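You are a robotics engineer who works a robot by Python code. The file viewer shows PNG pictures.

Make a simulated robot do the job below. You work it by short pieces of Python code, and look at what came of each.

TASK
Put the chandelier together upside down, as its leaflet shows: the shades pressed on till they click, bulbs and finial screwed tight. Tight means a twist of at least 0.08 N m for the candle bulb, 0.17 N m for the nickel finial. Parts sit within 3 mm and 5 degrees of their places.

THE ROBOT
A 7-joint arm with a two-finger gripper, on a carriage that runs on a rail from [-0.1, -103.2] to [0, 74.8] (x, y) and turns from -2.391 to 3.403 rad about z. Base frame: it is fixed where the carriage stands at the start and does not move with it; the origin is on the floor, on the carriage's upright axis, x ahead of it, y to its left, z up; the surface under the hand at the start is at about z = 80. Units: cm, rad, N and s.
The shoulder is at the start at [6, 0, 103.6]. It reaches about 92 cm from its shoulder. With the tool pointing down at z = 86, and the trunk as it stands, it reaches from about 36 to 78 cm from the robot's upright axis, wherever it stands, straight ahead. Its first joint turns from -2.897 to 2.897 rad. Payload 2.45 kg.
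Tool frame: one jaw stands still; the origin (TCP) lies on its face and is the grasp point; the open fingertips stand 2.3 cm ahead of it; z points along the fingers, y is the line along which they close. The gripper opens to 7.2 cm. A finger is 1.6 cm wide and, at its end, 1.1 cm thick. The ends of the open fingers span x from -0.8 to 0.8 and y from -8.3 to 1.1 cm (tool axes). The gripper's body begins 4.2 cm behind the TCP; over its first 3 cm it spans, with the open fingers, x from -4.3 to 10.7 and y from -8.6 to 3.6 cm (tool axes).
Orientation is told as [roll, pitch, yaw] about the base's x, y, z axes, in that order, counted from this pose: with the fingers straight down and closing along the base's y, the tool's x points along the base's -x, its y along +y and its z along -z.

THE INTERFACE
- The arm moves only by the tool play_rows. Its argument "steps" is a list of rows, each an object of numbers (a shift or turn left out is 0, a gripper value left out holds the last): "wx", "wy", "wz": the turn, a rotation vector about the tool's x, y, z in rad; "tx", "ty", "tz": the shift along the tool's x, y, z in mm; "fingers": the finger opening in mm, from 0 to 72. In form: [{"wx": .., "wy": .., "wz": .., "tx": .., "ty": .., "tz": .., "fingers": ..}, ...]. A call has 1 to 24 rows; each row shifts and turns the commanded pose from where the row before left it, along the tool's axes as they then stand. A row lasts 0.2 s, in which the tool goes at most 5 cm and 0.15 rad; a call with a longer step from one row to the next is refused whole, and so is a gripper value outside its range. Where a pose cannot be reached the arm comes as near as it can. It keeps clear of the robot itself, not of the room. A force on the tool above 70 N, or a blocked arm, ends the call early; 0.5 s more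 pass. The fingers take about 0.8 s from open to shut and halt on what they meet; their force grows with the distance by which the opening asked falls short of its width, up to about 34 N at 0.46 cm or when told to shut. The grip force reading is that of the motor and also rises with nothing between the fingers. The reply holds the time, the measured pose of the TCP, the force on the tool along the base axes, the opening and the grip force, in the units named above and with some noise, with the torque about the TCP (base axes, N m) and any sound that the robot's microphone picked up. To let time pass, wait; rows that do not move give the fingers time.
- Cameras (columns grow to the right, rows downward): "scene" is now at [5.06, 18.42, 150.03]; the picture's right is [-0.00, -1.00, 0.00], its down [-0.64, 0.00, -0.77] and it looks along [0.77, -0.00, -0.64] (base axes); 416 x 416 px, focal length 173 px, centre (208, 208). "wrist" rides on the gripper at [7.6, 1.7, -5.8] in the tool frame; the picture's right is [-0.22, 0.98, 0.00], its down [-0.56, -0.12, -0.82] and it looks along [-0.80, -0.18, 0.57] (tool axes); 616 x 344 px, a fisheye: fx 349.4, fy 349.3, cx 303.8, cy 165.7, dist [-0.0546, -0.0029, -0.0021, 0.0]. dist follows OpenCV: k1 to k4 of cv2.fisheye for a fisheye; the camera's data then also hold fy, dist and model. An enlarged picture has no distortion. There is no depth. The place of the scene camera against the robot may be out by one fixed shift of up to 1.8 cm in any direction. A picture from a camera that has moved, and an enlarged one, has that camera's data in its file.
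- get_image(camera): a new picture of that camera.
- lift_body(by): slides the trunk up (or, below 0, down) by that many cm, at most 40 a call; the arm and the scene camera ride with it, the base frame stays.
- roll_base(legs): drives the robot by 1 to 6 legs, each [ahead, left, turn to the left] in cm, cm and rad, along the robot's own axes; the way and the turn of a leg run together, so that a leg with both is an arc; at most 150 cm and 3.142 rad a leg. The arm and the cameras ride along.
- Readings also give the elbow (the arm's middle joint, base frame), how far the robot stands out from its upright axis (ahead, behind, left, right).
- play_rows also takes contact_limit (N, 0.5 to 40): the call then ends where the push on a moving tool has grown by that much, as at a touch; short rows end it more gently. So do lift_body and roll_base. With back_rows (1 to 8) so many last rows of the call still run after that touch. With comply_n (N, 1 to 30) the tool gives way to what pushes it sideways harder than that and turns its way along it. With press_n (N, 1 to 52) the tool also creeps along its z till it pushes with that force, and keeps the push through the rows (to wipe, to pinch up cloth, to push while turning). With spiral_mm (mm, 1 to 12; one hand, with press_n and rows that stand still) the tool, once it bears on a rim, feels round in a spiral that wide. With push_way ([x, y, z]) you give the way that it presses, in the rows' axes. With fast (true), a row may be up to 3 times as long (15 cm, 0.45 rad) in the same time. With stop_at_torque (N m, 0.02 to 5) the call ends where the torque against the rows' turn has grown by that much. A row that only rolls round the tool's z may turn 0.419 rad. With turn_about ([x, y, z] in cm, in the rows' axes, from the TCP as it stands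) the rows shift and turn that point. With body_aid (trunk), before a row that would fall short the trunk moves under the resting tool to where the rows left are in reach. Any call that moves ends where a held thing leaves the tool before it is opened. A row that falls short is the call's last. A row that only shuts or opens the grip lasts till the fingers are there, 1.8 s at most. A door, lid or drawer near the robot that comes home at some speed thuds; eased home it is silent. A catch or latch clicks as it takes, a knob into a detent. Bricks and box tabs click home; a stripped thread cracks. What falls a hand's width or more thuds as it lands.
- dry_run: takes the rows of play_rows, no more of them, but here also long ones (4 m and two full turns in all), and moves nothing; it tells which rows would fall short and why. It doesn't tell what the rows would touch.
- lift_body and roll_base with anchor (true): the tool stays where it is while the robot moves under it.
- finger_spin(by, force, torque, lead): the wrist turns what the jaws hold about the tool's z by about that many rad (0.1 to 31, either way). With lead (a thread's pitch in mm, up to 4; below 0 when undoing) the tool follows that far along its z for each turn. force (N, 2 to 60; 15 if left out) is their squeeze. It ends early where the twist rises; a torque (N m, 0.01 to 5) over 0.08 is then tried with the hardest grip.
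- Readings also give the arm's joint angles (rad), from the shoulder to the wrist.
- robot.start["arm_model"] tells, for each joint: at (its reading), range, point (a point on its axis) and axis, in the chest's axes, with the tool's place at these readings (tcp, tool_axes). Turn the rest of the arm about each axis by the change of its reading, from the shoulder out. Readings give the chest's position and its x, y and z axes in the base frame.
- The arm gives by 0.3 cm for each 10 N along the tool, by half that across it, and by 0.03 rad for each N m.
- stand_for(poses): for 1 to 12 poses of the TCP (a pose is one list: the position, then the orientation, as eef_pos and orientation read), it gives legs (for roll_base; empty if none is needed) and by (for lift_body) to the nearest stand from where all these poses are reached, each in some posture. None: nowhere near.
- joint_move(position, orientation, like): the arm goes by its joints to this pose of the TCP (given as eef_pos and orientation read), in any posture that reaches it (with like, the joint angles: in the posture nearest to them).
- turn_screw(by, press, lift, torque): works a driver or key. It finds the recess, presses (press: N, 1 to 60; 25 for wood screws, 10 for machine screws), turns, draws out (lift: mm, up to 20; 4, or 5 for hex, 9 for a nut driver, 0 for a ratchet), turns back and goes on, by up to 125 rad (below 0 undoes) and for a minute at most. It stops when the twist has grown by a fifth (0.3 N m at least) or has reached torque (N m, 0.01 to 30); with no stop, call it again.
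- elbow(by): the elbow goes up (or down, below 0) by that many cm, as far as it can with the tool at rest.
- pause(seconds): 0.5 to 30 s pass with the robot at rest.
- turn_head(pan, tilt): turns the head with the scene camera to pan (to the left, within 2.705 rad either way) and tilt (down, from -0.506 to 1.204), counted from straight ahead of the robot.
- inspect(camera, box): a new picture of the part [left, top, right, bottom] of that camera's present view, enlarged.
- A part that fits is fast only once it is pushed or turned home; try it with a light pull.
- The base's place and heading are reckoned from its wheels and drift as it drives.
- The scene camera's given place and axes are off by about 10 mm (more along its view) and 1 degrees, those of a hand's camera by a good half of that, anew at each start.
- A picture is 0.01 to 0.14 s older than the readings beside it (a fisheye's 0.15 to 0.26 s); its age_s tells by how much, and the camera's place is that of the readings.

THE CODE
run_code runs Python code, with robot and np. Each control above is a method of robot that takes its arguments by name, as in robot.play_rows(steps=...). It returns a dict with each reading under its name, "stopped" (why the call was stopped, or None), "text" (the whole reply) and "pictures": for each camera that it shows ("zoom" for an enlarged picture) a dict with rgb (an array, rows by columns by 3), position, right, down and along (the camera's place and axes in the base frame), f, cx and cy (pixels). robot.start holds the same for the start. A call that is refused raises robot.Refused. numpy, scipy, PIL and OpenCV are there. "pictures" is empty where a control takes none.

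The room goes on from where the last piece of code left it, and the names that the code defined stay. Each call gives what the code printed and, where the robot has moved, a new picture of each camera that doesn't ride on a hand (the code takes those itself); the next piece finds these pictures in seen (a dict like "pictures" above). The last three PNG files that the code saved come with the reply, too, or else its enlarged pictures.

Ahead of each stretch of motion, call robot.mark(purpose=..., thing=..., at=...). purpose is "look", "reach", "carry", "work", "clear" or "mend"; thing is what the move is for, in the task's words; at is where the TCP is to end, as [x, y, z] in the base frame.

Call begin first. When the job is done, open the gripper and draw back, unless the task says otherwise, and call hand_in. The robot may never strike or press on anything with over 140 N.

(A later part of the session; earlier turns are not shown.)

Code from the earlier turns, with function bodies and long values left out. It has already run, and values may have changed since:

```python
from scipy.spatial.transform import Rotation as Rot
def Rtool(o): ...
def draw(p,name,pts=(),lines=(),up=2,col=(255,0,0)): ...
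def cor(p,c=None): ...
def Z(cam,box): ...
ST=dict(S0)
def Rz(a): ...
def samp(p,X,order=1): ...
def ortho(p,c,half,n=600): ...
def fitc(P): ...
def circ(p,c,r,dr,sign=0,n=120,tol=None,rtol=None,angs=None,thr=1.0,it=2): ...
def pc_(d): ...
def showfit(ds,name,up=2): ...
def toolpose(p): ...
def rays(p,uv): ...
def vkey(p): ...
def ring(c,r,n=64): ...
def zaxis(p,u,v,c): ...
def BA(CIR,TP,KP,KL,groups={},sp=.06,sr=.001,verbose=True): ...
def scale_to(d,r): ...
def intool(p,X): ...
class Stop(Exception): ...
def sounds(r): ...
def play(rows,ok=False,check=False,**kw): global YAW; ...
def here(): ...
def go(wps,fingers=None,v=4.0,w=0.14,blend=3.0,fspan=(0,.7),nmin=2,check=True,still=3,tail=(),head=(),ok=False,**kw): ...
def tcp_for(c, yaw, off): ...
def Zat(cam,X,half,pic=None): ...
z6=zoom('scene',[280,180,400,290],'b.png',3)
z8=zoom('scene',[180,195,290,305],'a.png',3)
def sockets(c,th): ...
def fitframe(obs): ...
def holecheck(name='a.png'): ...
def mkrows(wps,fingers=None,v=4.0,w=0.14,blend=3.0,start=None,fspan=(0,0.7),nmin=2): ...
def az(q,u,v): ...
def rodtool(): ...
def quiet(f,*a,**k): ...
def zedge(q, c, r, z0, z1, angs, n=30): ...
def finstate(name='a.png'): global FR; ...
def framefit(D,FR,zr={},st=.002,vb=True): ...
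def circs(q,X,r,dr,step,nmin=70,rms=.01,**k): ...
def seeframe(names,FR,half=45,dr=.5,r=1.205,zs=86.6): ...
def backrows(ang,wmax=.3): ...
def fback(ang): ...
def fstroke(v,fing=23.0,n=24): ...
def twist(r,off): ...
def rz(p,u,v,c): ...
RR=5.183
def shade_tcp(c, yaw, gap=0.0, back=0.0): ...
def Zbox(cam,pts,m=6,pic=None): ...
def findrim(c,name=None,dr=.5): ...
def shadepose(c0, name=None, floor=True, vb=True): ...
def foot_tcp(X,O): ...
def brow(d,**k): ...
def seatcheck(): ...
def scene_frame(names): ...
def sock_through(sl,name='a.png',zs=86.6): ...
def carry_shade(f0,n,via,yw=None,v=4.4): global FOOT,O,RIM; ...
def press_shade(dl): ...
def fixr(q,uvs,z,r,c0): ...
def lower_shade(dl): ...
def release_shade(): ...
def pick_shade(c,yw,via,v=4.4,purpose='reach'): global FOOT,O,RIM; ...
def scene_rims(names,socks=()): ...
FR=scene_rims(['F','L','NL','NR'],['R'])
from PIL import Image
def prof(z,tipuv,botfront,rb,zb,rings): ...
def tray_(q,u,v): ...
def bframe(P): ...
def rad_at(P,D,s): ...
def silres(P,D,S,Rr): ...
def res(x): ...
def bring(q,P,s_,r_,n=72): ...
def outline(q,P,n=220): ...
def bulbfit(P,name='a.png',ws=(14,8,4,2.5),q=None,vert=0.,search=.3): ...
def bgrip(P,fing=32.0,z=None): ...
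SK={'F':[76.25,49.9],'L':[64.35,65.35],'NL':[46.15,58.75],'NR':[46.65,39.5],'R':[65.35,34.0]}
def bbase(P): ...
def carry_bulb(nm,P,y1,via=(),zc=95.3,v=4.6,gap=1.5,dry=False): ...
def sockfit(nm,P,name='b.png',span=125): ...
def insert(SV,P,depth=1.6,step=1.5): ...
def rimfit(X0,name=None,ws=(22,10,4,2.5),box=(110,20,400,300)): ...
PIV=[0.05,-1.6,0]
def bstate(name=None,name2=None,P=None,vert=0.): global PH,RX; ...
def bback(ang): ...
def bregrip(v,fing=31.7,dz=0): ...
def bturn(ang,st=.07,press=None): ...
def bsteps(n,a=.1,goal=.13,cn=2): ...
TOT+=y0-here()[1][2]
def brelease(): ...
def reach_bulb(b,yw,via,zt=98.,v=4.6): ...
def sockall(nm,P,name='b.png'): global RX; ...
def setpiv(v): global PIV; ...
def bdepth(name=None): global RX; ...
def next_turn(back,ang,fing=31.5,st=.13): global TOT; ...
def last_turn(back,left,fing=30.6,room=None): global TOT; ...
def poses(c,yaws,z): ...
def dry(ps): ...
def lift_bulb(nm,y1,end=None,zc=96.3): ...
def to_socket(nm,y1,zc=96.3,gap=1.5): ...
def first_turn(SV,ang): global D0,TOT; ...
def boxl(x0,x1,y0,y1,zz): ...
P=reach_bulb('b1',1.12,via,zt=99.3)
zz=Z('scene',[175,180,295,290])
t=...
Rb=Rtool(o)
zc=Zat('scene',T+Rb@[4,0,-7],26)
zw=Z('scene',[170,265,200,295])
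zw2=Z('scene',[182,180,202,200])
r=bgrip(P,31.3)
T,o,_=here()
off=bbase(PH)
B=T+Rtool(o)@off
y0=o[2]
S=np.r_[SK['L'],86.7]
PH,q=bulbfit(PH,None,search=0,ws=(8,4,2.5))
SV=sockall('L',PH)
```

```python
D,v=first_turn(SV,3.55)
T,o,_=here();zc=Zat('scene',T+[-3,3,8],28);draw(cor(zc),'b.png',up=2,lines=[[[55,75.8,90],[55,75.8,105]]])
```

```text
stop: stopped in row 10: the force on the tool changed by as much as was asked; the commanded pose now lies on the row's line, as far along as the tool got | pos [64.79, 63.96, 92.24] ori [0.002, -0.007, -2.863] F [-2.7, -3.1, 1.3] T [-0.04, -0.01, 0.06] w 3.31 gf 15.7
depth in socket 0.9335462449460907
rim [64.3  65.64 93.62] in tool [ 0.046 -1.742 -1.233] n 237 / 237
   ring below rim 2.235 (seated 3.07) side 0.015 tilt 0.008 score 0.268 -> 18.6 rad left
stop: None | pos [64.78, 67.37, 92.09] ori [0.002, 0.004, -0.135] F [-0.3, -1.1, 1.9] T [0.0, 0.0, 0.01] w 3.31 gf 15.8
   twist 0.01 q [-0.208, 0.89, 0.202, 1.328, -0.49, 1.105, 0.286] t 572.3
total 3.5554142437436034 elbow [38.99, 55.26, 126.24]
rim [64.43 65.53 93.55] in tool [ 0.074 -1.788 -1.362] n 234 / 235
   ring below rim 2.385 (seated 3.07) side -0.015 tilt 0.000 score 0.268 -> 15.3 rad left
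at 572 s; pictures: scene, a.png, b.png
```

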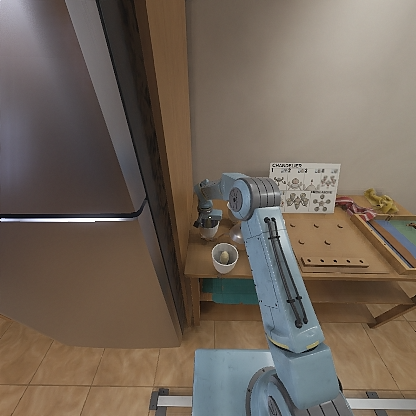

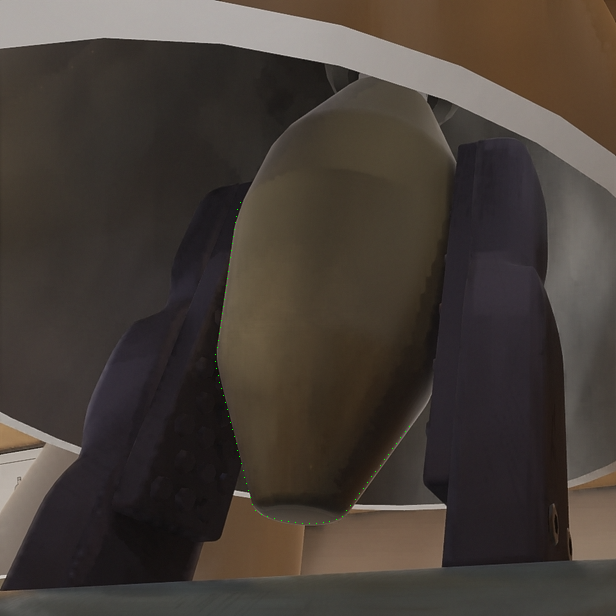

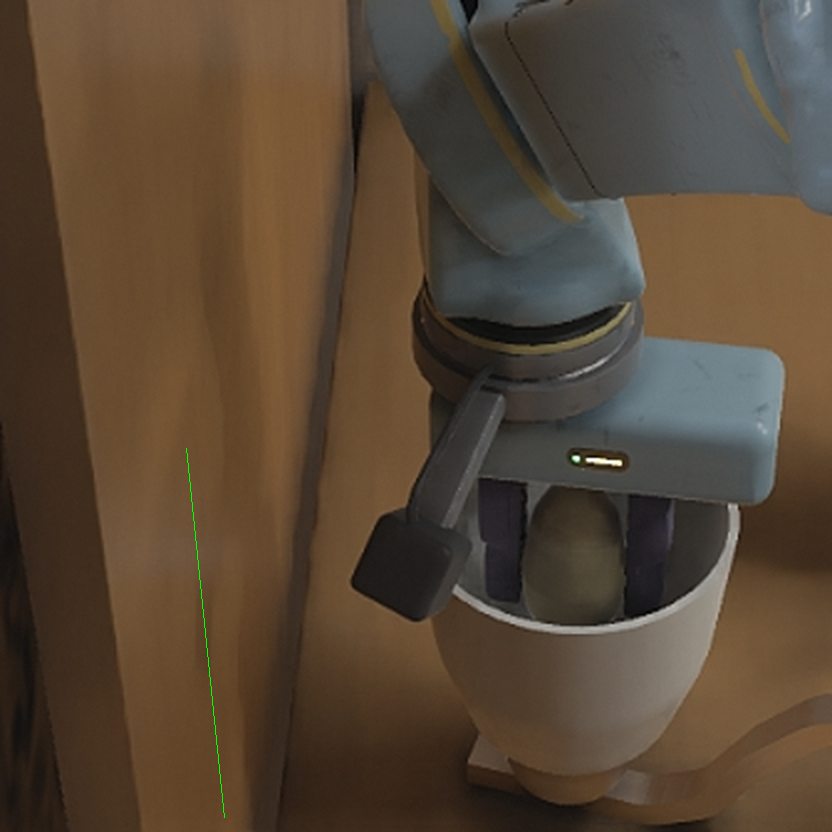

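```python
for i in range(3):
    y=here()[1][2];r=next_turn(3.40-y,3.78);assert not r['stopped']
    if i==0:
        T,o,_=here();zc=Zat('scene',T+[-3,3,8],28);draw(cor(zc),'b.png',up=2,lines=[[[56.5,75.8,90],[56.5,75.8,105]]])
D,v=bdepth('a.png')
```

```text
stop: None | pos [64.82, 67.35, 92.09] ori [0.001, 0.004, -0.132] F [0.6, 0.5, -0.3] T [0.04, 0.01, 0.05] w 4.59 gf 0.1
stop: None | pos [64.7, 67.79, 91.95] ori [0.001, 0.004, -0.132] F [0.0, 0.9, -0.2] T [0.01, -0.01, 0.01] w 4.59 gf 0.1
stop: None | pos [64.8, 63.39, 92.14] ori [-0.001, 0.003, -2.879] F [0.2, -0.4, -0.6] T [0.0, 0.0, -0.02] w 4.59 gf 0.0
rim [64.38 65.7  93.56] in tool [ 0.133 -2.252 -1.358] n 225 / 226
   ring below rim 2.365 (seated 3.07) side 0.000 tilt 0.000 score 0.266 -> 15.7 rad left
stop: None | pos [64.69, 64.05, 92.17] ori [-0.001, 0.001, -2.881] F [-0.2, 0.0, 0.4] T [0.01, 0.02, -0.02] w 3.32 gf 14.2
stop: None | pos [62.84, 65.93, 91.96] ori [0.0, -0.002, 1.51] F [-0.9, 0.2, 1.1] T [0.03, 0.01, 0.06] w 3.32 gf 14.1
   twist 0.058 q [-0.007, 0.888, 0.52, 1.45, -0.789, 1.093, -1.14] t 581.2
stop: None | pos [65.07, 67.01, 91.79] ori [0.002, 0.001, -0.381] F [-0.8, 0.0, 0.2] T [0.03, -0.01, 0.01] w 3.32 gf 14.2
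   twist 0.022 q [-0.271, 0.888, 0.084, 1.319, -0.374, 1.096, 0.456] t 584.3
total 7.336896793523641
stop: None | pos [65.17, 67.28, 92.17] ori [0.002, 0.001, -0.381] F [0.7, 2.3, 0.0] T [0.03, -0.03, -0.05] w 4.62 gf 0.0
stop: None | pos [65.31, 67.58, 92.12] ori [0.002, 0.001, -0.381] F [0.4, -0.4, 0.7] T [0.01, -0.01, -0.03] w 4.62 gf 0.0
stop: None | pos [64.95, 63.51, 91.96] ori [0.003, 0.001, -2.881] F [-0.6, 0.0, -0.3] T [0.02, 0.01, -0.01] w 4.62 gf 0.2
rim [64.34 65.7  93.66] in tool [-0.043 -2.146 -1.473] n 238 / 239
   ring below rim 2.550 (seated 3.07) side 0.015 tilt 0.008 score 0.267 -> 11.6 rad left
stop: None | pos [64.67, 64.04, 91.97] ori [0.003, -0.001, -2.881] F [-2.7, 2.4, -0.6] T [0.01, -0.01, -0.01] w 3.32 gf 12.3
stop: None | pos [62.82, 65.9, 92.03] ori [0.004, -0.002, 1.518] F [-0.2, 0.2, 0.2] T [0.02, 0.01, 0.03] w 3.32 gf 12.5
   twist 0.027 q [-0.042, 0.874, 0.456, 1.45, -0.726, 1.077, -1.185] t 594.1
stop: None | pos [65.05, 67.19, 91.86] ori [0.005, 0.004, -0.37] F [-0.9, 0.4, -0.3] T [0.0, 0.02, -0.02] w 3.32 gf 12.3
   twist -0.004 q [-0.309, 0.888, 0.012, 1.321, -0.3, 1.091, 0.4] t 597.1
total 11.110362404179522
stop: None | pos [65.16, 67.07, 92.04] ori [-0.003, 0.001, -0.372] F [0.8, 2.3, -1.3] T [0.04, -0.01, 0.01] w 4.63 gf 0.1
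stop: None | pos [65.23, 67.54, 92.03] ori [-0.004, 0.001, -0.372] F [0.0, 0.3, -0.3] T [-0.01, 0.0, 0.01] w 4.63 gf 0.1
stop: None | pos [64.85, 63.47, 91.98] ori [-0.002, 0.0, -2.878] F [-0.5, -0.6, 0.4] T [-0.01, 0.02, 0.01] w 4.63 gf 0.0
rim [64.29 65.73 93.46] in tool [-0.056 -2.331 -1.467] n 232 / 232
   ring below rim 2.715 (seated 3.07) side 0.015 tilt 0.008 score 0.262 -> 7.9 rad left
stop: None | pos [64.78, 64.06, 91.94] ori [0.0, 0.0, -2.88] F [0.0, -0.3, 0.1] T [0.04, -0.03, -0.01] w 3.26 gf 8.9
stop: None | pos [62.76, 65.84, 91.99] ori [-0.001, -0.003, 1.51] F [-0.7, 1.3, 0.5] T [0.01, 0.02, 0.01] w 3.26 gf 8.9
   twist -0.01 q [-0.061, 0.869, 0.422, 1.452, -0.691, 1.061, -1.194] t 606.1
stop: None | pos [65.1, 67.06, 91.85] ori [0.006, 0.002, -0.378] F [0.1, 1.0, -0.4] T [0.0, 0.0, -0.01] w 3.26 gf 9.0
   twist -0.005 q [-0.33, 0.888, -0.024, 1.323, -0.264, 1.087, 0.382] t 609.1
total 14.890608617175642
rim [64.28 65.66 93.55] in tool [ 0.339 -1.533 -1.619] n 37 / 56
   ring below rim 2.770 (seated 3.07) side -0.105 tilt -0.016 score 0.254 -> 6.7 rad left
at 609 s; pictures: scene, b.png, a.png
```

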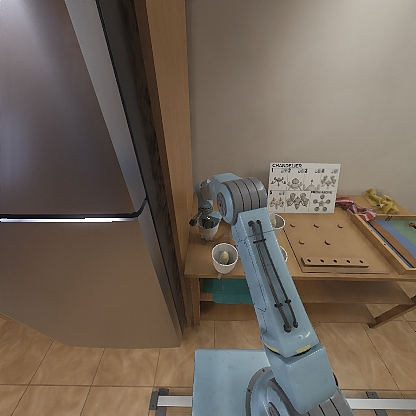

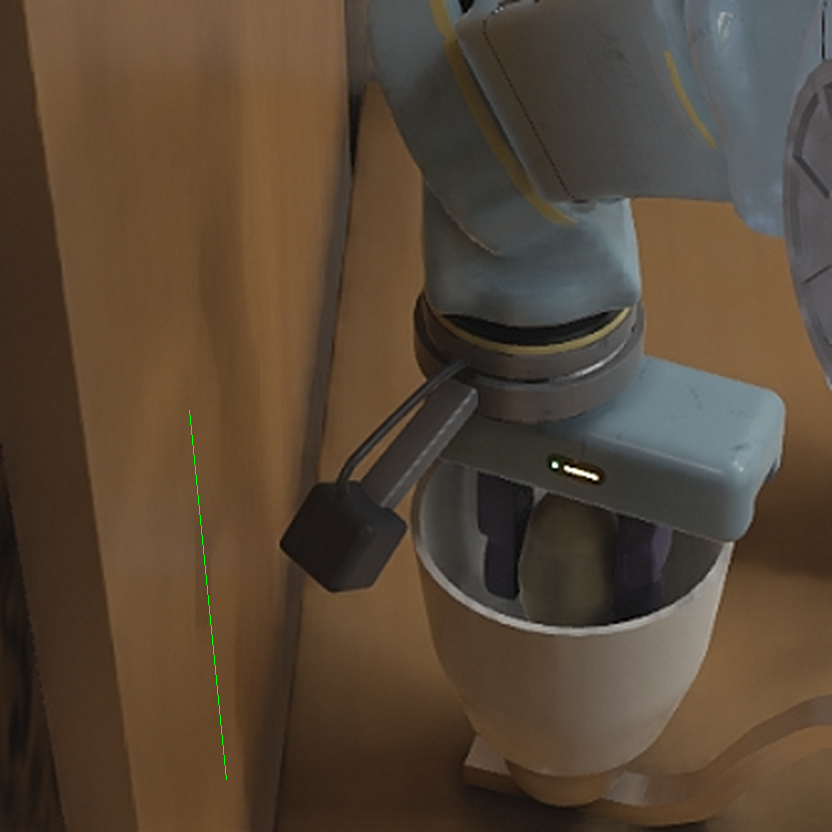

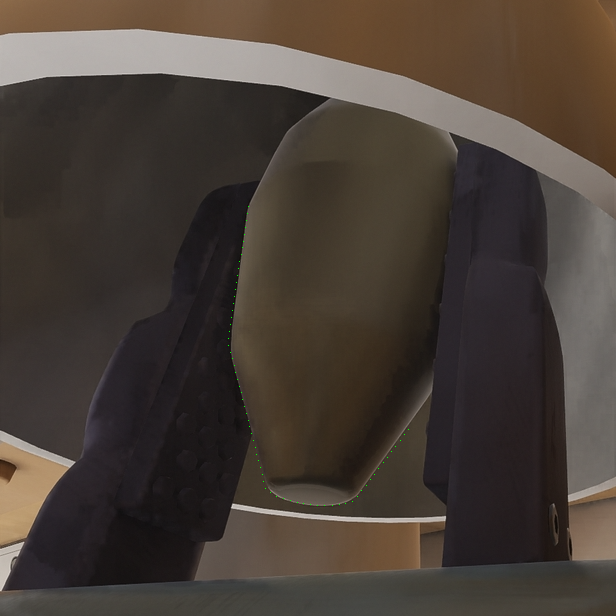

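```python
RX=np.array([64.5,65.5,93.55]);D,v=bdepth(None)
y=here()[1][2];bback(3.43-y);RX=np.array([64.33,65.7,93.55]);D,v=bdepth(None);assert abs(v[0])<.5 and abs(v[1]+2.3)<.4
bregrip(v,30.6,dz=4);setpiv([-.09]);y0=here()[1][2]
r=bturn(1.48,st=.13);assert not r['stopped']
r=play([dict(wz=.148)]*10+[dict(wz=.06)]*13,ok=True,turn_about=PIV,comply_n=2,stop_at_torque=.115);print('twist',twist(r,PIV),'total',TOT+y0-here()[1][2])
RX=np.array([64.5,65.5,93.55]);D,v=bdepth('a.png')
```

```text
rim [64.56 65.3  93.52] in tool [-0.051 -1.769 -1.589] n 218 / 219
   ring below rim 2.865 (seated 3.07) side -0.015 tilt 0.008 score 0.257 -> 4.6 rad left
stop: None | pos [65.1, 67.2, 92.0] ori [-0.003, -0.001, -0.378] F [0.3, 0.1, -0.2] T [0.02, -0.01, -0.01] w 4.59 gf 0.1
stop: None | pos [65.29, 67.75, 92.08] ori [-0.005, 0.001, -0.378] F [-0.3, 0.2, -0.2] T [0.0, -0.01, -0.02] w 4.59 gf 0.0
stop: None | pos [64.97, 63.53, 91.98] ori [0.0, -0.002, -2.85] F [-0.6, -0.4, -0.1] T [-0.01, -0.02, -0.02] w 4.59 gf 0.1
rim [64.34 65.66 93.44] in tool [-0.096 -2.252 -1.47 ] n 226 / 228
   ring below rim 2.900 (seated 3.07) side 0.015 tilt 0.008 score 0.257 -> 3.8 rad left
stop: None | pos [64.9, 64.04, 91.68] ori [0.0, -0.002, -2.85] F [-0.5, 0.7, -0.7] T [0.03, -0.02, 0.0] w 3.27 gf 19.0
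stop: None | pos [62.81, 65.12, 91.63] ori [0.003, 0.001, 1.947] F [-0.2, -2.2, 0.2] T [-0.04, -0.01, -0.01] w 3.27 gf 18.7
   twist 0.023 q [0.04, 0.911, 0.585, 1.456, -0.866, 1.11, -1.546] t 617.7
stop: None | pos [64.96, 67.16, 91.59] ori [0.005, 0.003, -0.312] F [-4.1, -0.1, -0.5] T [0.08, 0.0, 0.05] w 3.27 gf 18.3
twist 0.1130641129329288 total 18.63771406988083
rim [64.42 65.38 93.51] in tool [-0.098 -1.778 -1.989] n 220 / 220
   ring below rim 3.020 (seated 3.07) side -0.015 tilt 0.008 score 0.262 -> 1.1 rad left
at 623 s; pictures: scene, a.png
```

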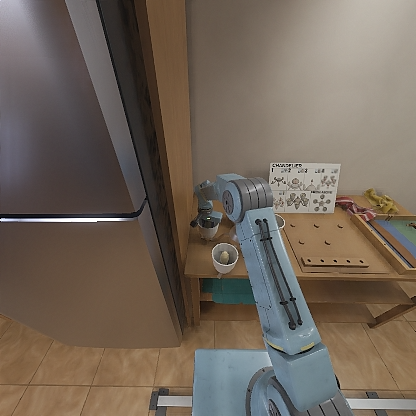

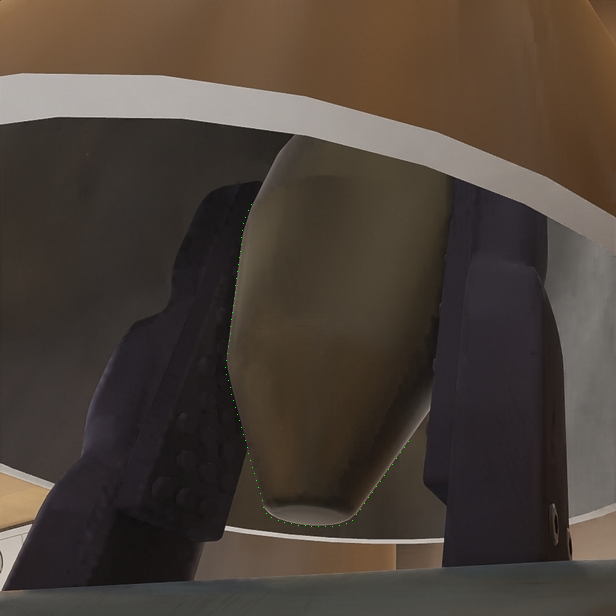

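```python
r=bsteps(3,.055,goal=.165,cn=None)
T,o,_=here();zc=Zat('scene',T+[-3,3,8],28);draw(cor(zc),'b.png',up=2,lines=[[[57.3,75.8,90],[57.3,75.8,105]]])
```

```text
0 yaw -0.366 F [-3.4, 0.5, -0.7] Tz 0.06 twist 0.115 t 623.2 None
1 yaw -0.424 F [-3.5, -0.3, -0.5] Tz 0.04 twist 0.09 t 623.7 None
2 yaw -0.475 F [-1.0, -2.6, 0.2] Tz 0.13 twist 0.123 t 624.2 None
at 624 s; pictures: scene, b.png
```

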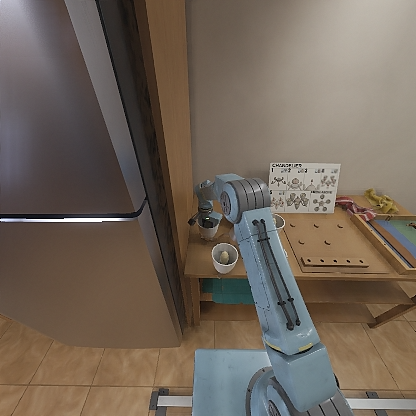

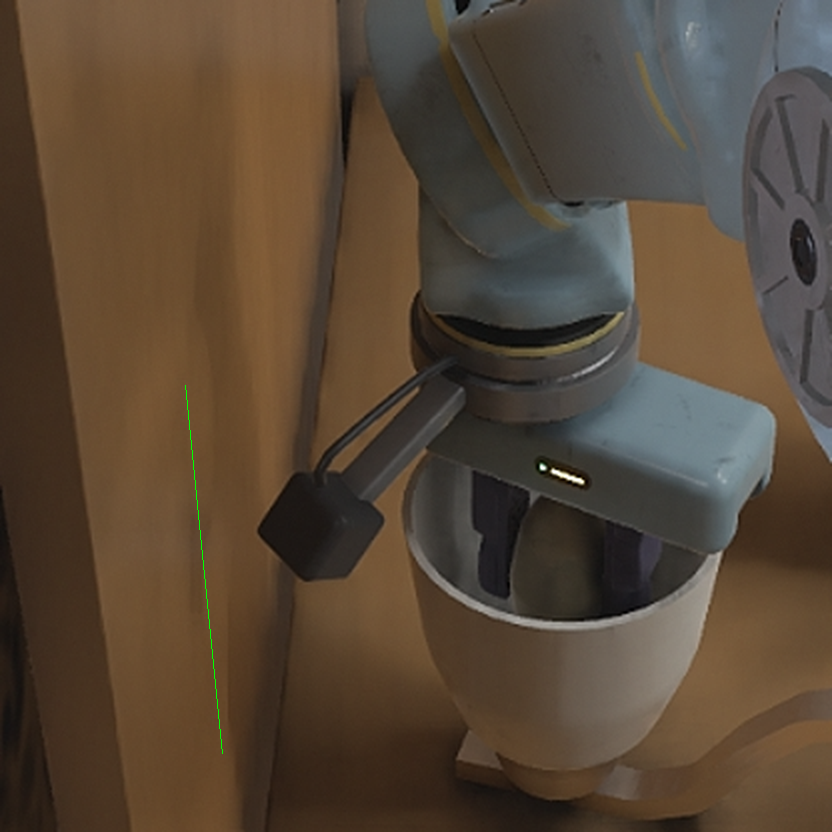

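```python
r=bsteps(2,.045,goal=.18,cn=None)
T,o,_=here();zc=Zat('scene',T+[-3,3,8],28);draw(cor(zc),'b.png',up=2,lines=[[[58,75.8,90],[58,75.8,105]]])
```

```text
0 yaw -0.516 F [-3.1, -2.1, 1.1] Tz 0.15 twist 0.175 t 624.6 None
1 yaw -0.561 F [-2.8, -1.9, 0.5] Tz 0.13 twist 0.151 t 625.0 None
at 625 s; pictures: scene, b.png
```

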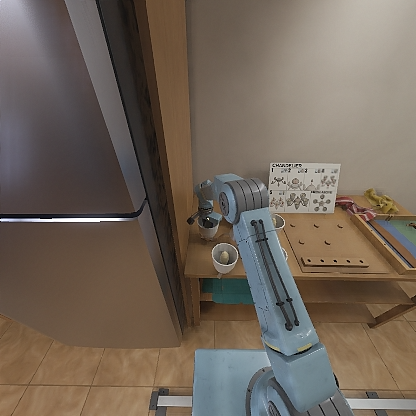

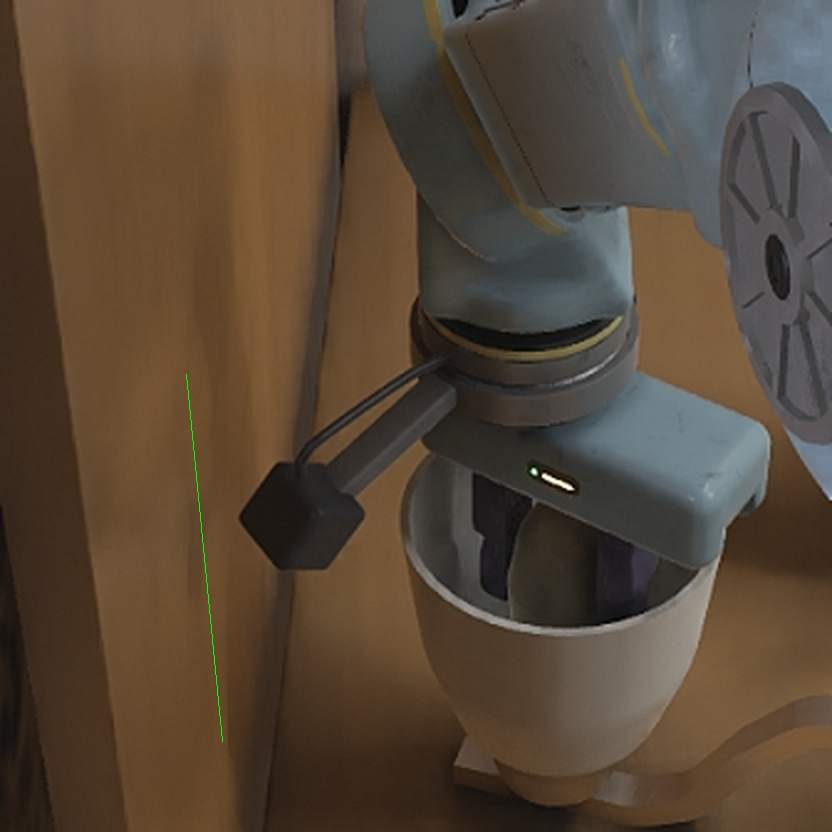

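```python
print(FR);c=np.array([60.1,49.7]);cp=cor(zz)['position'];d=(cp[:2]-c)/np.linalg.norm(cp[:2]-c)
for nm,u,v_,r_ in (('dome base',690,718,5.8),('hub bottom',685,779,5.7),('finial base',713,574,1.5)): print(nm,zaxis(zz,u/3,v_/3,c+d*r_))
for u,v_ in ((566,610),(829,622),(563,660),(824,675)): print(rz(zz,u/3,v_/3,c))
pics={k:v for k,v in globals().items() if isinstance(v,dict) and 'rgb' in v};print({k:(v['rgb'].shape[:2],round(v['f']),np.round(v['position']).tolist()) for k,v in pics.items()})
I=Image.fromarray(np.asarray(zz['rgb']).astype(np.uint8)).crop((170,145,310,285)).resize((1120,1120),Image.LANCZOS);I.save('a.png')
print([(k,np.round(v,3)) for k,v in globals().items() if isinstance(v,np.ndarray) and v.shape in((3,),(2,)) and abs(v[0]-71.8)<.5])
```

```text
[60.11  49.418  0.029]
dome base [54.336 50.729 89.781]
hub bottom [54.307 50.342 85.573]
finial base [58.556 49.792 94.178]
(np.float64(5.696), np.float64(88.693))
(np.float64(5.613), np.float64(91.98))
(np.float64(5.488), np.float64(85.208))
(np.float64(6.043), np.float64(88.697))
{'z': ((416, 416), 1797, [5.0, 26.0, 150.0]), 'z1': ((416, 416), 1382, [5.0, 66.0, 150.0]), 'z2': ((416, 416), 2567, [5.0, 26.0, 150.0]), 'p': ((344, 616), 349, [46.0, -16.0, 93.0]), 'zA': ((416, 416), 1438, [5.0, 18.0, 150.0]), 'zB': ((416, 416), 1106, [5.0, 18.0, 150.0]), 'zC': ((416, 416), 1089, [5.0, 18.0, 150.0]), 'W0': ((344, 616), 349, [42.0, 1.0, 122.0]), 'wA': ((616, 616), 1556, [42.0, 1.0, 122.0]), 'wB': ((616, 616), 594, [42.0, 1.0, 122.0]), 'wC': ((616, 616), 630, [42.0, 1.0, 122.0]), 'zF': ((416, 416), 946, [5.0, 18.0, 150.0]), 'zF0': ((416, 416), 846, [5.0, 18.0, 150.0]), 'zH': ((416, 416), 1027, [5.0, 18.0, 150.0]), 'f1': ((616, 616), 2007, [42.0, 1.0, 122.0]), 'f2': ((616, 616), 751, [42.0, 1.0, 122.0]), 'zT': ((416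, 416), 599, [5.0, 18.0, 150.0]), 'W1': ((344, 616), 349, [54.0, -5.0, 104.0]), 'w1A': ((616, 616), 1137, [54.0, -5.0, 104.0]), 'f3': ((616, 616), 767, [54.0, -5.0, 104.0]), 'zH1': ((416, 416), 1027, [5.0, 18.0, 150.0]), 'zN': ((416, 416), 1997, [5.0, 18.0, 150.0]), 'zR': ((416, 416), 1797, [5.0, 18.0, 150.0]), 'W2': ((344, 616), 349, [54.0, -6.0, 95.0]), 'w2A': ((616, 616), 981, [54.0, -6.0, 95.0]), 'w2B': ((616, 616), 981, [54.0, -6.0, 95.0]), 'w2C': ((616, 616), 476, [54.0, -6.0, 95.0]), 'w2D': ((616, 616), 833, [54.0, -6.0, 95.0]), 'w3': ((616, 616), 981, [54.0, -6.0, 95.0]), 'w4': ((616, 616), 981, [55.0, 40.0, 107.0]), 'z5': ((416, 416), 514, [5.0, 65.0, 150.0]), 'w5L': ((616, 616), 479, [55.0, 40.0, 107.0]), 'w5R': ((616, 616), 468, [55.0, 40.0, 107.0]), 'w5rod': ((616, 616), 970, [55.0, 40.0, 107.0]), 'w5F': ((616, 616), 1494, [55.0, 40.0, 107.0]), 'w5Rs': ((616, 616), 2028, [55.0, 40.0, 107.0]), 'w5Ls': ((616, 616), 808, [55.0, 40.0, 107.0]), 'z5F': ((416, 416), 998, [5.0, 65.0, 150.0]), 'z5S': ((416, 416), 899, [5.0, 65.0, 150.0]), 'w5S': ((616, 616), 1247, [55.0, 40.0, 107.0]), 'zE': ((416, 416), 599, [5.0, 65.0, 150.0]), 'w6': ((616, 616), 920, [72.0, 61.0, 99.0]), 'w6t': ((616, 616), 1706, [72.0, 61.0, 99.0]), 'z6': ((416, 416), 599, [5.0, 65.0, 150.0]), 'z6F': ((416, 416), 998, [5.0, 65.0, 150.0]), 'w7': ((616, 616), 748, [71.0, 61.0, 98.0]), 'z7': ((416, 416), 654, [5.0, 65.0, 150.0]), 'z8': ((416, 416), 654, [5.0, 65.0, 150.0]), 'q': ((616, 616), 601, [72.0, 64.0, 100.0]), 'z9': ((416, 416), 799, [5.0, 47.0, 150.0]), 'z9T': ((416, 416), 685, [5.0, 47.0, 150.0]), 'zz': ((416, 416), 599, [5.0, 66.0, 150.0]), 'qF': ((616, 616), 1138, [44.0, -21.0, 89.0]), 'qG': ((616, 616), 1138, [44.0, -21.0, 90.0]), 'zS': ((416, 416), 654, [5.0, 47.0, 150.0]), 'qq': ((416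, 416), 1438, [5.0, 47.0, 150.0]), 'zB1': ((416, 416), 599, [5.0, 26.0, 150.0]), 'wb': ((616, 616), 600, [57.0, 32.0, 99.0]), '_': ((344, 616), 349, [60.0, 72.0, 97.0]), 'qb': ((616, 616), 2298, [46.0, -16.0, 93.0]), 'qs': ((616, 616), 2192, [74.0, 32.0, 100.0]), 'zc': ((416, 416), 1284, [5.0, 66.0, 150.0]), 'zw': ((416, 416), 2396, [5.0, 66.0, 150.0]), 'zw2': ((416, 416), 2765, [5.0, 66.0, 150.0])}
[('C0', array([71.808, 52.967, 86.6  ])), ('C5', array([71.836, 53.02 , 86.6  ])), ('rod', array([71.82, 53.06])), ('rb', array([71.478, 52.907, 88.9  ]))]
at 625 s; pictures: a.png
```

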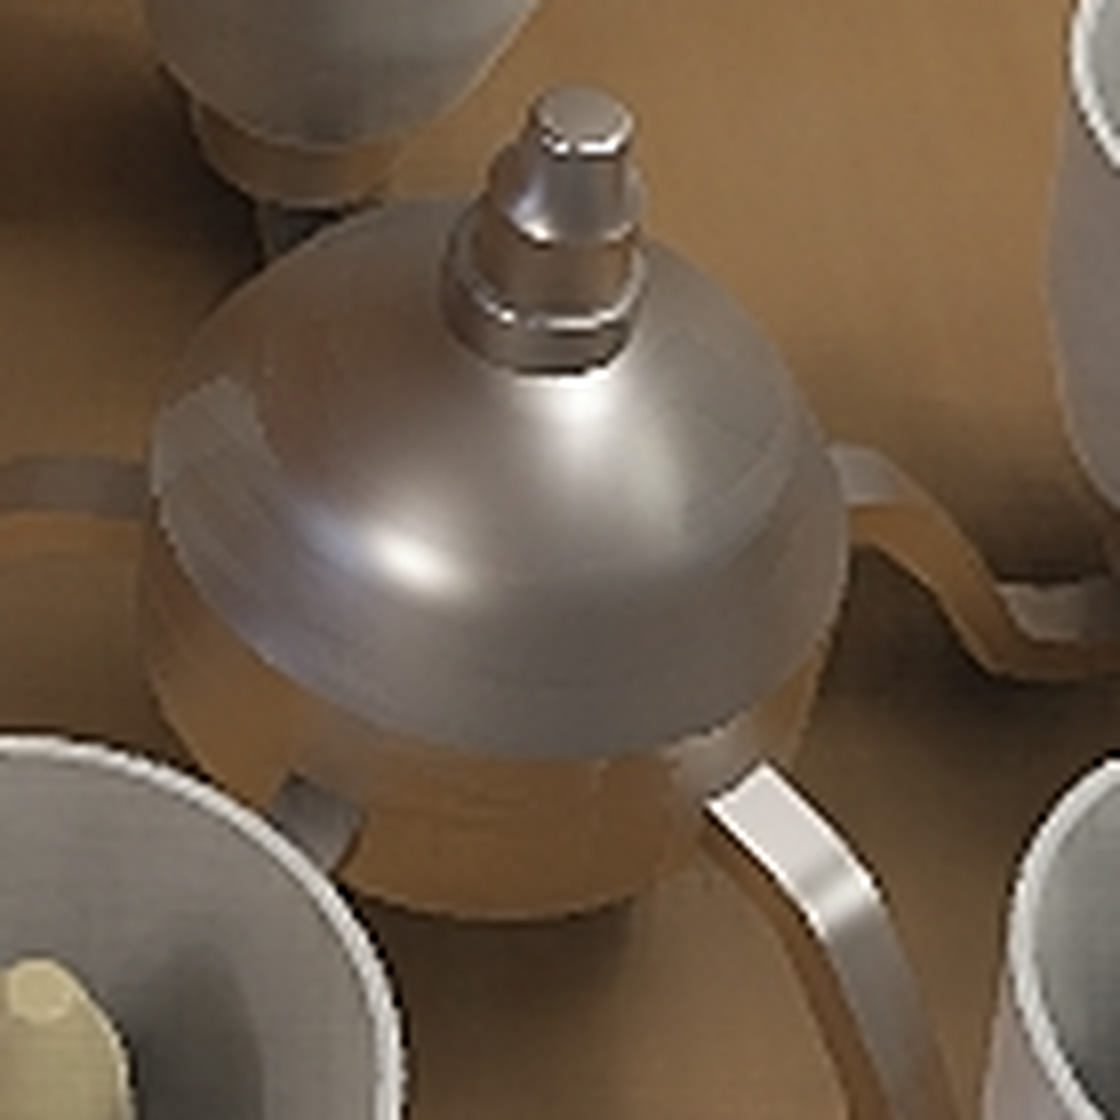

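```python
draw(cor(z8),'a.png',up=3,lines=[ring(np.array([60.11,49.42,88.9]),5.8),ring(np.array([60.11,49.42,85.6]),5.8)])
draw(cor(z6),'b.png',up=2,lines=[ring(np.array([71.8,53.05,88.9]),5.8)],pts=list(sockets([71.8,53.05],.029)))
```

```text
Traceback (most recent call last):
  File "code129", line 2, in <module>
    draw(cor(z6),'b.png',up=2,lines=[ring(np.array([71.8,53.05,88.9]),5.8)],pts=list(sockets([71.8,53.05],.029)))
    ~~~~^^^^^^^^^^^^^^^^^^^^^^^^^^^^^^^^^^^^^^^^^^^^^^^^^^^^^^^^^^^^^^^^^^^^^^^^^^^^^^^^^^^^^^^^^^^^^^^^^^^^^^^^^
  File "code6", line 11, in draw
    u,v=proj(p,X)[0]*up;d.line([u-5,v,u+5,v],fill=col);d.line([u,v-5,u,v+5],fill=col)
        ~~~~^^^^^
  File "code4", line 20, in proj
    X=np.atleast_2d(X).astype(float);q=(X-p['position'])@camR(p)
ValueError: could not convert string to float: np.str_('F')
at 625 s; pictures: a.png
```

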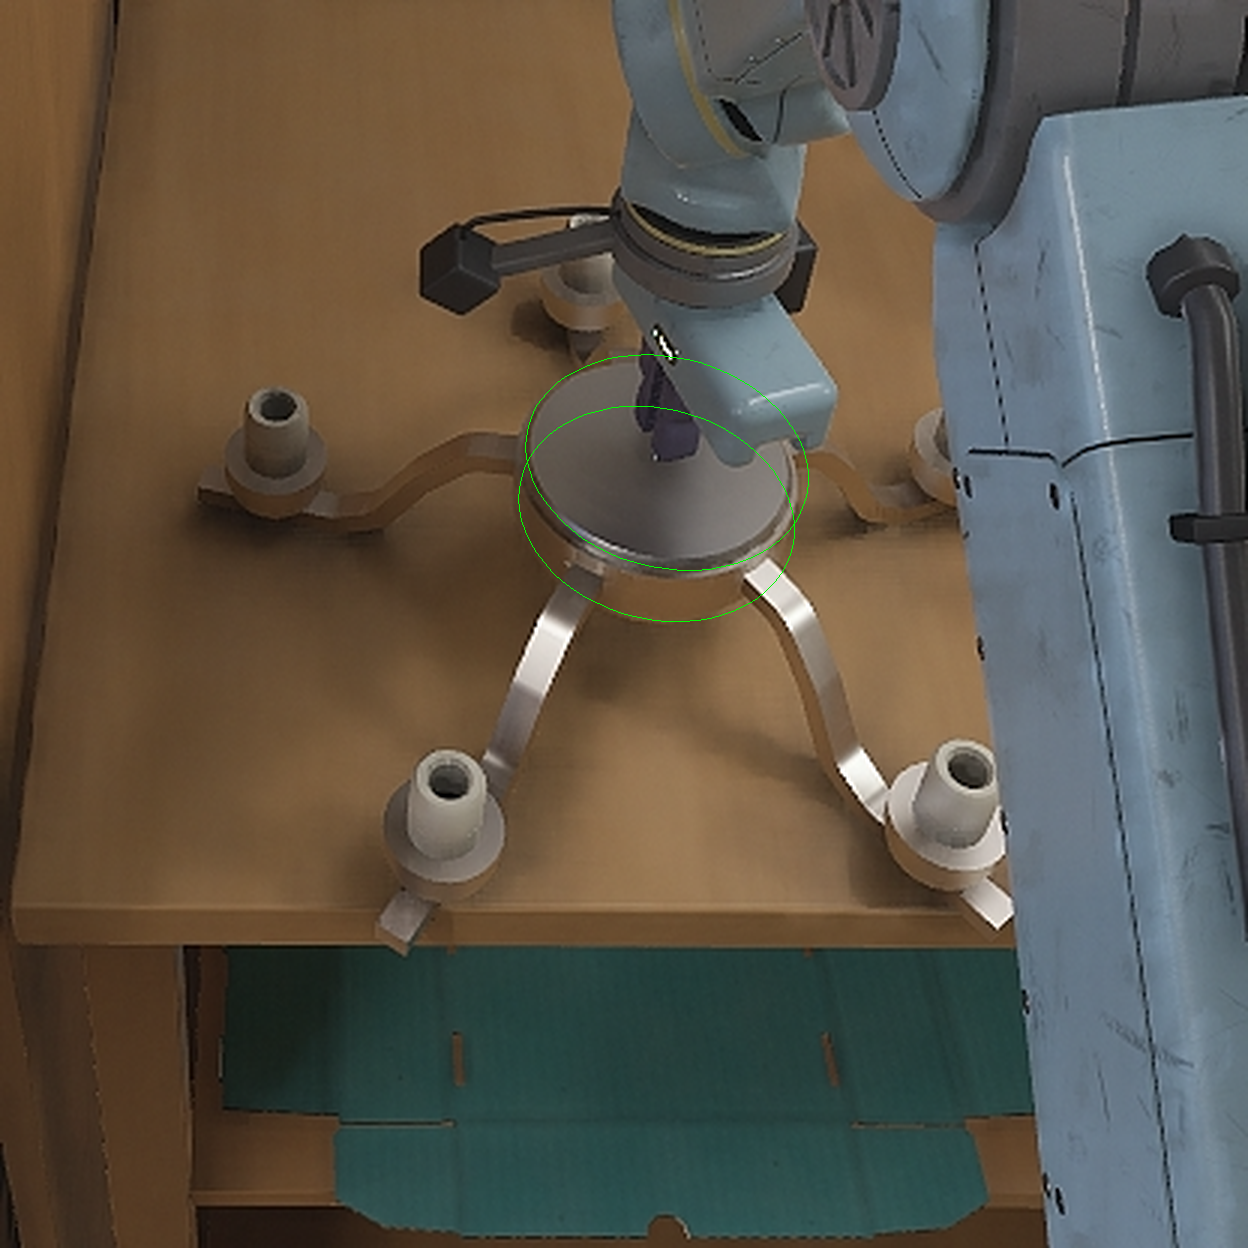

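```python
def boxpts(x0,x1,y0,y1,z0,z1): return np.array(np.meshgrid(*[np.linspace(a,b,max(2,int((b-a)/.4)+1)) for a,b in((x0,x1),(y0,y1),(z0,z1))])).reshape(3,-1).T
cam=np.array([7.6,1.7,-5.8])+boxpts(-1.3,1.3,-1.3,1.3,-2.7,0)@np.array([[-.22,.98,0],[-.56,-.12,-.82],[-.8,-.18,.57]])
PARTS=dict(body=boxpts(-2.2,2.2,-7.5,2.9,-8,-4.2),box=boxpts(-4.3,-2.2,-1.7,1.7,-8,-4.2),cam=cam,bracket=boxpts(2.2,8.5,0,2.6,-9,-6.5),flange=boxpts(-3.4,3.4,-3.4,3.4,-11,-8))
RIMS=np.array([[76.3,50.4],[64.4,65.55],[46.1,58.8],[46.85,39.5],[65.5,34.25]]);HC=RIMS.mean(0)+[.05,0]
def clear(T,o):
    out={}
    for k,pts in PARTS.items():
        W=T+pts@Rtool(o).T;d=[]
        cyl=lambda c,r,zt:np.hypot(np.maximum(np.linalg.norm(W[:,:2]-c,axis=1)-r,0),np.maximum(W[:,2]-zt,0)).min()
        for c in RIMS: d+=[cyl(c,RR,93.55),cyl(c,.6,94.6)]
        d+=[cyl(HC,1.5,95.3),cyl(HC,1.25,98.5),cyl(HC,2.5,94.0),cyl(HC,3.5,93.4),cyl(HC,4.5,92.6),cyl(HC,5.8,91)];out[k]=round(min(d),2)
    return out
for lean in (.15,.2,.25):
  for ph in (.04,-.05):
    for dy in (0,.3):
        o=[lean,0,-np.pi/2+ph];CP=np.r_[HC+[-5.75,dy],88.0];T=CP-Rtool(o)@[0,1.1,2.0];print(lean,ph,dy,T.round(2),clear(T,o),clear(T-[1.,0,0],o))
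for lean in (.1,.15):
    o=Rot.from_euler('z',.2)*Rot.from_euler('y',-lean);o=o.as_euler('xyz');CP=np.r_[HC+[-5.7,-.6],88.0];T=CP-Rtool(o)@[-.8,-.5,2.2];print('B',lean,T.round(2),clear(T,o),clear(T-[1.,0,0],o))
```

```text
0.15 0.04 0 [52.74 49.64 89.81] {'body': np.float64(1.71), 'box': np.float64(1.7), 'cam': np.float64(1.44), 'bracket': np.float64(2.7), 'flange': np.float64(3.72)} {'body': np.float64(1.99), 'box': np.float64(1.21), 'cam': np.float64(1.03), 'bracket': np.float64(2.69), 'flange': np.float64(3.76)}
0.15 0.04 0.3 [52.74 49.94 89.81] {'body': np.float64(1.7), 'box': np.float64(1.95), 'cam': np.float64(1.43), 'bracket': np.float64(2.7), 'flange': np.float64(3.7)} {'body': np.float64(1.69), 'box': np.float64(1.48), 'cam': np.float64(1.03), 'bracket': np.float64(2.69), 'flange': np.float64(3.7)}
0.15 -0.05 0 [52.75 49.77 89.81] {'body': np.float64(1.31), 'box': np.float64(1.79), 'cam': np.float64(2.05), 'bracket': np.float64(2.85), 'flange': np.float64(3.71)} {'body': np.float64(1.35), 'box': np.float64(1.36), 'cam': np.float64(1.29), 'bracket': np.float64(2.69), 'flange': np.float64(3.68)}
0.15 -0.05 0.3 [52.75 50.07 89.81] {'body': np.float64(1.01), 'box': np.float64(2.05), 'cam': np.float64(2.04), 'bracket': np.float64(2.84), 'flange': np.float64(3.69)} {'body': np.float64(1.05), 'box': np.float64(1.64), 'cam': np.float64(1.28), 'bracket': np.float64(2.69), 'flange': np.float64(3.67)}
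0.2 0.04 0 [52.66 49.64 89.74] {'body': np.float64(1.97), 'box': np.float64(1.53), 'cam': np.float64(1.17), 'bracket': np.float64(2.56), 'flange': np.float64(3.49)} {'body': np.float64(1.99), 'box': np.float64(1.07), 'cam': np.float64(0.95), 'bracket': np.float64(2.56), 'flange': np.float64(3.45)}
0.2 0.04 0.3 [52.66 49.94 89.74] {'body': np.float64(1.73), 'box': np.float64(1.79), 'cam': np.float64(1.16), 'bracket': np.float64(2.56), 'flange': np.float64(3.42)} {'body': np.float64(1.69), 'box': np.float64(1.35), 'cam': np.float64(0.95), 'bracket': np.float64(2.56), 'flange': np.float64(3.39)}
0.2 -0.05 0 [52.66 49.77 89.74] {'body': np.float64(1.3), 'box': np.float64(1.66), 'cam': np.float64(1.73), 'bracket': np.float64(2.62), 'flange': np.float64(3.39)} {'body': np.float64(1.35), 'box': np.float64(1.27), 'cam': np.float64(1.05), 'bracket': np.float64(2.56), 'flange': np.float64(3.37)}
0.2 -0.05 0.3 [52.66 50.07 89.74] {'body': np.float64(1.0), 'box': np.float64(1.93), 'cam': np.float64(1.72), 'bracket': np.float64(2.61), 'flange': np.float64(3.36)} {'body': np.float64(1.06), 'box': np.float64(1.55), 'cam': np.float64(1.04), 'bracket': np.float64(2.56), 'flange': np.float64(3.36)}
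0.25 0.04 0 [52.57 49.64 89.67] {'body': np.float64(2.03), 'box': np.float64(1.34), 'cam': np.float64(0.92), 'bracket': np.float64(2.41), 'flange': np.float64(3.15)} {'body': np.float64(1.99), 'box': np.float64(0.94), 'cam': np.float64(0.85), 'bracket': np.float64(2.41), 'flange': np.float64(3.13)}
0.25 0.04 0.3 [52.57 49.94 89.67] {'body': np.float64(1.73), 'box': np.float64(1.61), 'cam': np.float64(0.91), 'bracket': np.float64(2.41), 'flange': np.float64(3.08)} {'body': np.float64(1.69), 'box': np.float64(1.22), 'cam': np.float64(0.85), 'bracket': np.float64(2.41), 'flange': np.float64(3.07)}
0.25 -0.05 0 [52.57 49.78 89.67] {'body': np.float64(1.3), 'box': np.float64(1.53), 'cam': np.float64(1.41), 'bracket': np.float64(2.42), 'flange': np.float64(3.05)} {'body': np.float64(1.35), 'box': np.float64(1.19), 'cam': np.float64(0.86), 'bracket': np.float64(2.41), 'flange': np.float64(3.03)}
0.25 -0.05 0.3 [52.57 50.08 89.67] {'body': np.float64(1.0), 'box': np.float64(1.8), 'cam': np.float64(1.4), 'bracket': np.float64(2.42), 'flange': np.float64(3.03)} {'body': np.float64(1.06), 'box': np.float64(1.48), 'cam': np.float64(0.85), 'bracket': np.float64(2.41), 'flange': np.float64(3.03)}
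B 0.1 [53.09 49.39 90.11] {'body': np.float64(0.63), 'box': np.float64(0.81), 'cam': np.float64(3.11), 'bracket': np.float64(3.81), 'flange': np.float64(2.89)} {'body': np.float64(0.52), 'box': np.float64(1.36), 'cam': np.float64(3.4), 'bracket': np.float64(3.74), 'flange': np.float64(3.87)}
B 0.15 [52.98 49.37 90.06] {'body': np.float64(0.34), 'box': np.float64(1.11), 'cam': np.float64(3.19), 'bracket': np.float64(3.63), 'flange': np.float64(3.41)} {'body': np.float64(0.33), 'box': np.float64(1.6), 'cam': np.float64(3.48), 'bracket': np.float64(3.57), 'flange': np.float64(3.95)}
at 625 s; pictures: none, as the robot has not moved
```

```python
T,o,_=here();robot.mark(purpose='clear',thing='candle bulb',at=(T+[0,0,9]).tolist())
play([dict(fingers=45)]);play([dict(ty=3,tz=-1)]);RX=np.array([64.45,65.4,93.55]);D,v=bdepth('a.png');T,o,_=here()
OP=[.18,0,-np.pi/2+.03];TP=np.r_[HC+[-5.75,.1],88.0]-Rtool(OP)@[0,1.1,2.0];T1=TP+[-.9,0,.1]
robot.mark(purpose='reach',thing='chandelier',at=T1.tolist())
r=go([(np.r_[T[:2],97.],None),(np.r_[T[:2]+[-.3,-.6],101.],None),(np.r_[T1[:2],101.],OP),(T1,OP)],v=4.,w=.147,still=2)
T,o,p=here();draw(cor(p),'w.png',up=2,lines=[ring(np.r_[HC,88.0],5.75)]);zc=Zat('scene',T+[0,2,2],40);draw(zc,'b.png',up=2)
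```

```text
stop: None | pos [65.43, 67.05, 91.69] ori [0.005, -0.002, -0.57] F [0.7, -0.2, -0.4] T [0.02, -0.01, 0.04] w 4.48 gf 0.0
stop: None | pos [65.52, 67.38, 91.74] ori [0.001, -0.002, -0.57] F [0.1, -0.5, 0.5] T [0.0, 0.0, 0.01] w 4.48 gf 0.0
rim [64.54 65.39 93.53] in tool [-0.083 -2.117 -1.75 ] n 134 / 148
   ring below rim 3.140 (seated 3.07) side -0.120 tilt 0.000 score 0.204 -> -1.6 rad left
stop: None | pos [51.7, 49.74, 89.77] ori [0.173, 0.0, -1.536] F [-0.2, -0.2, -0.1] T [-0.02, -0.01, -0.04] w 4.48 gf 0.1
   at [51.717 49.777 89.831] [ 0.172  0.001 -1.537] q [-0.159, 0.588, -0.147, 2.122, 0.22, 0.316, 1.222] rows 17 t 629.5
at 630 s; pictures: scene, a.png, w.png, b.png
```

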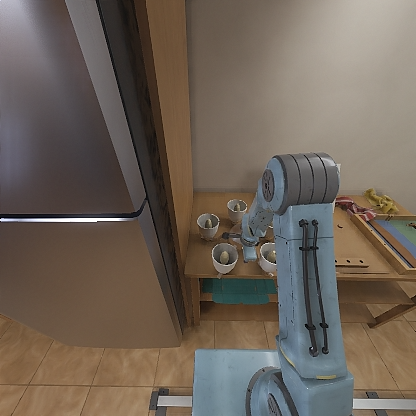

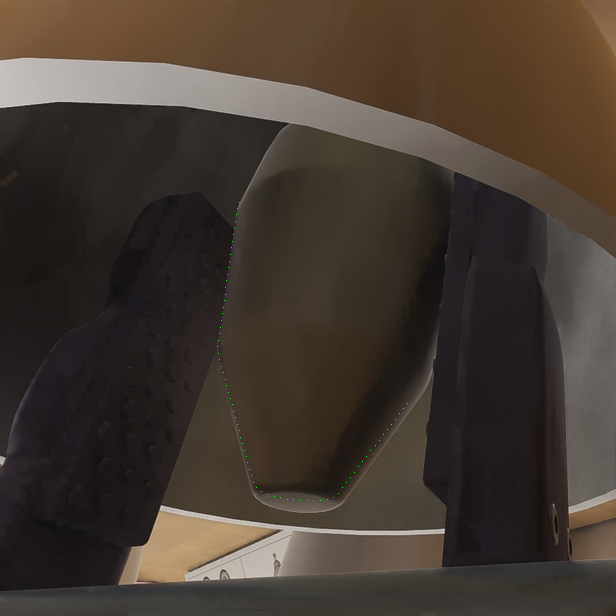

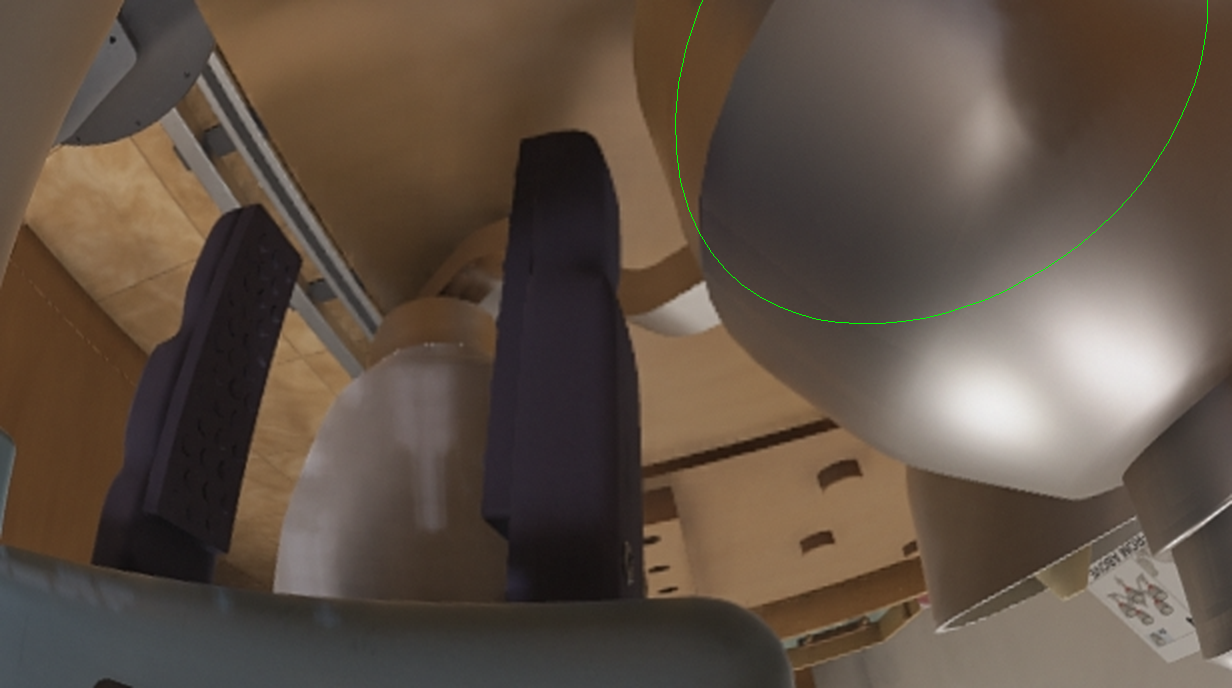

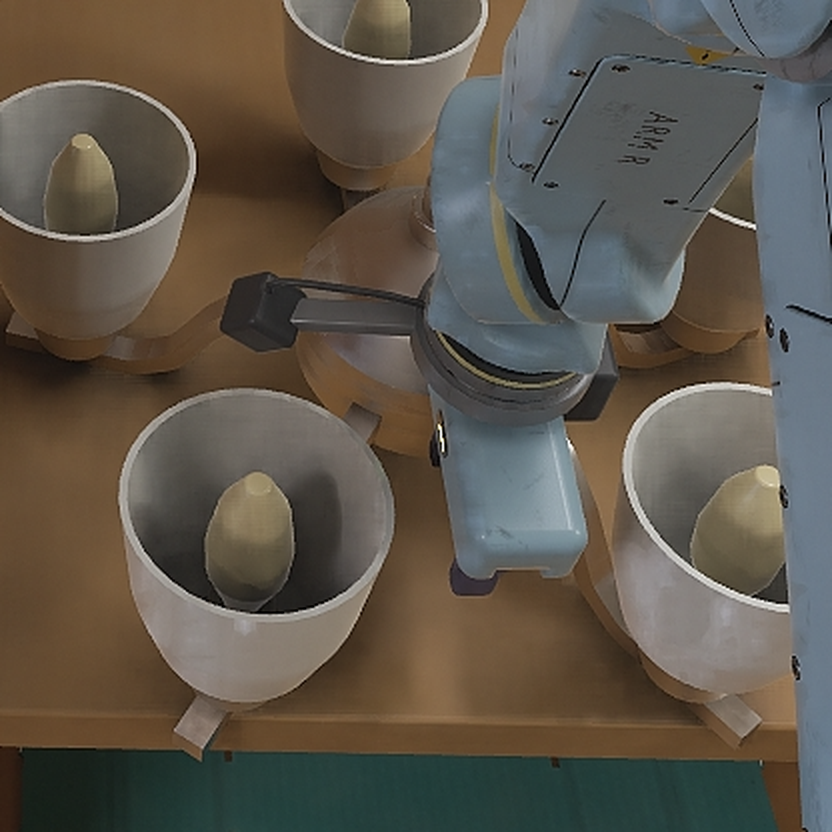

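```python
T,o,p=here()
for u,v_ in ((600,140),(612,175),(620,215),(621,255),(618,295),(632,345),(640,400)):
    c_,d_=tray_(p,u/2,v_/2);t=(.5-c_[0])/d_[0];X=c_+t*d_;print(X.round(2),(T+Rtool(o)@X).round(2))
dzz=-.5;print(clear(T+[.9,0,dzz],o));assert min(clear(T+[.9,0,dzz],o).values())>.75
E=T+[11.2,1.4,dzz];robot.mark(purpose='work',thing='chandelier',at=E.tolist())
w=np.r_[.4,.7,np.ones(17),.7,.4];w/=w.sum()
rows=[brow([.3,0,dzz*.2]),brow([.3,0,dzz*.5]),brow([.2,0,dzz*.3])]+[brow(np.array([10.4,1.4,0])*a) for a in w]
r=play(rows,check=True,ok=True,contact_limit=32)
T,o,p=here();draw(cor(p),'w.png',up=2);zc=Zat('scene',T+[0,2,2],40);draw(zc,'b.png',up=2)
```

```text
[0.5  1.08 2.28] [53.15 50.33 87.77]
[0.5  1.24 1.51] [53.18 50.33 88.56]
[0.5  1.33 0.76] [53.14 50.33 89.31]
[0.5  1.34 0.11] [53.03 50.32 89.95]
[ 0.5   1.29 -0.47] [52.89 50.32 90.52]
[ 0.5   1.43 -1.15] [52.91 50.32 91.21]
[ 0.5   1.5  -1.82] [52.86 50.31 91.88]
{'body': np.float64(1.5), 'box': np.float64(1.64), 'cam': np.float64(0.99), 'bracket': np.float64(2.19), 'flange': np.float64(3.2)}
stop: None | pos [62.56, 50.89, 89.52] ori [0.166, -0.001, -1.542] F [-10.9, -2.6, 1.2] T [-0.06, 0.25, -0.06] w 4.48 gf 0.1
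at 635 s; pictures: scene, w.png, b.png
```

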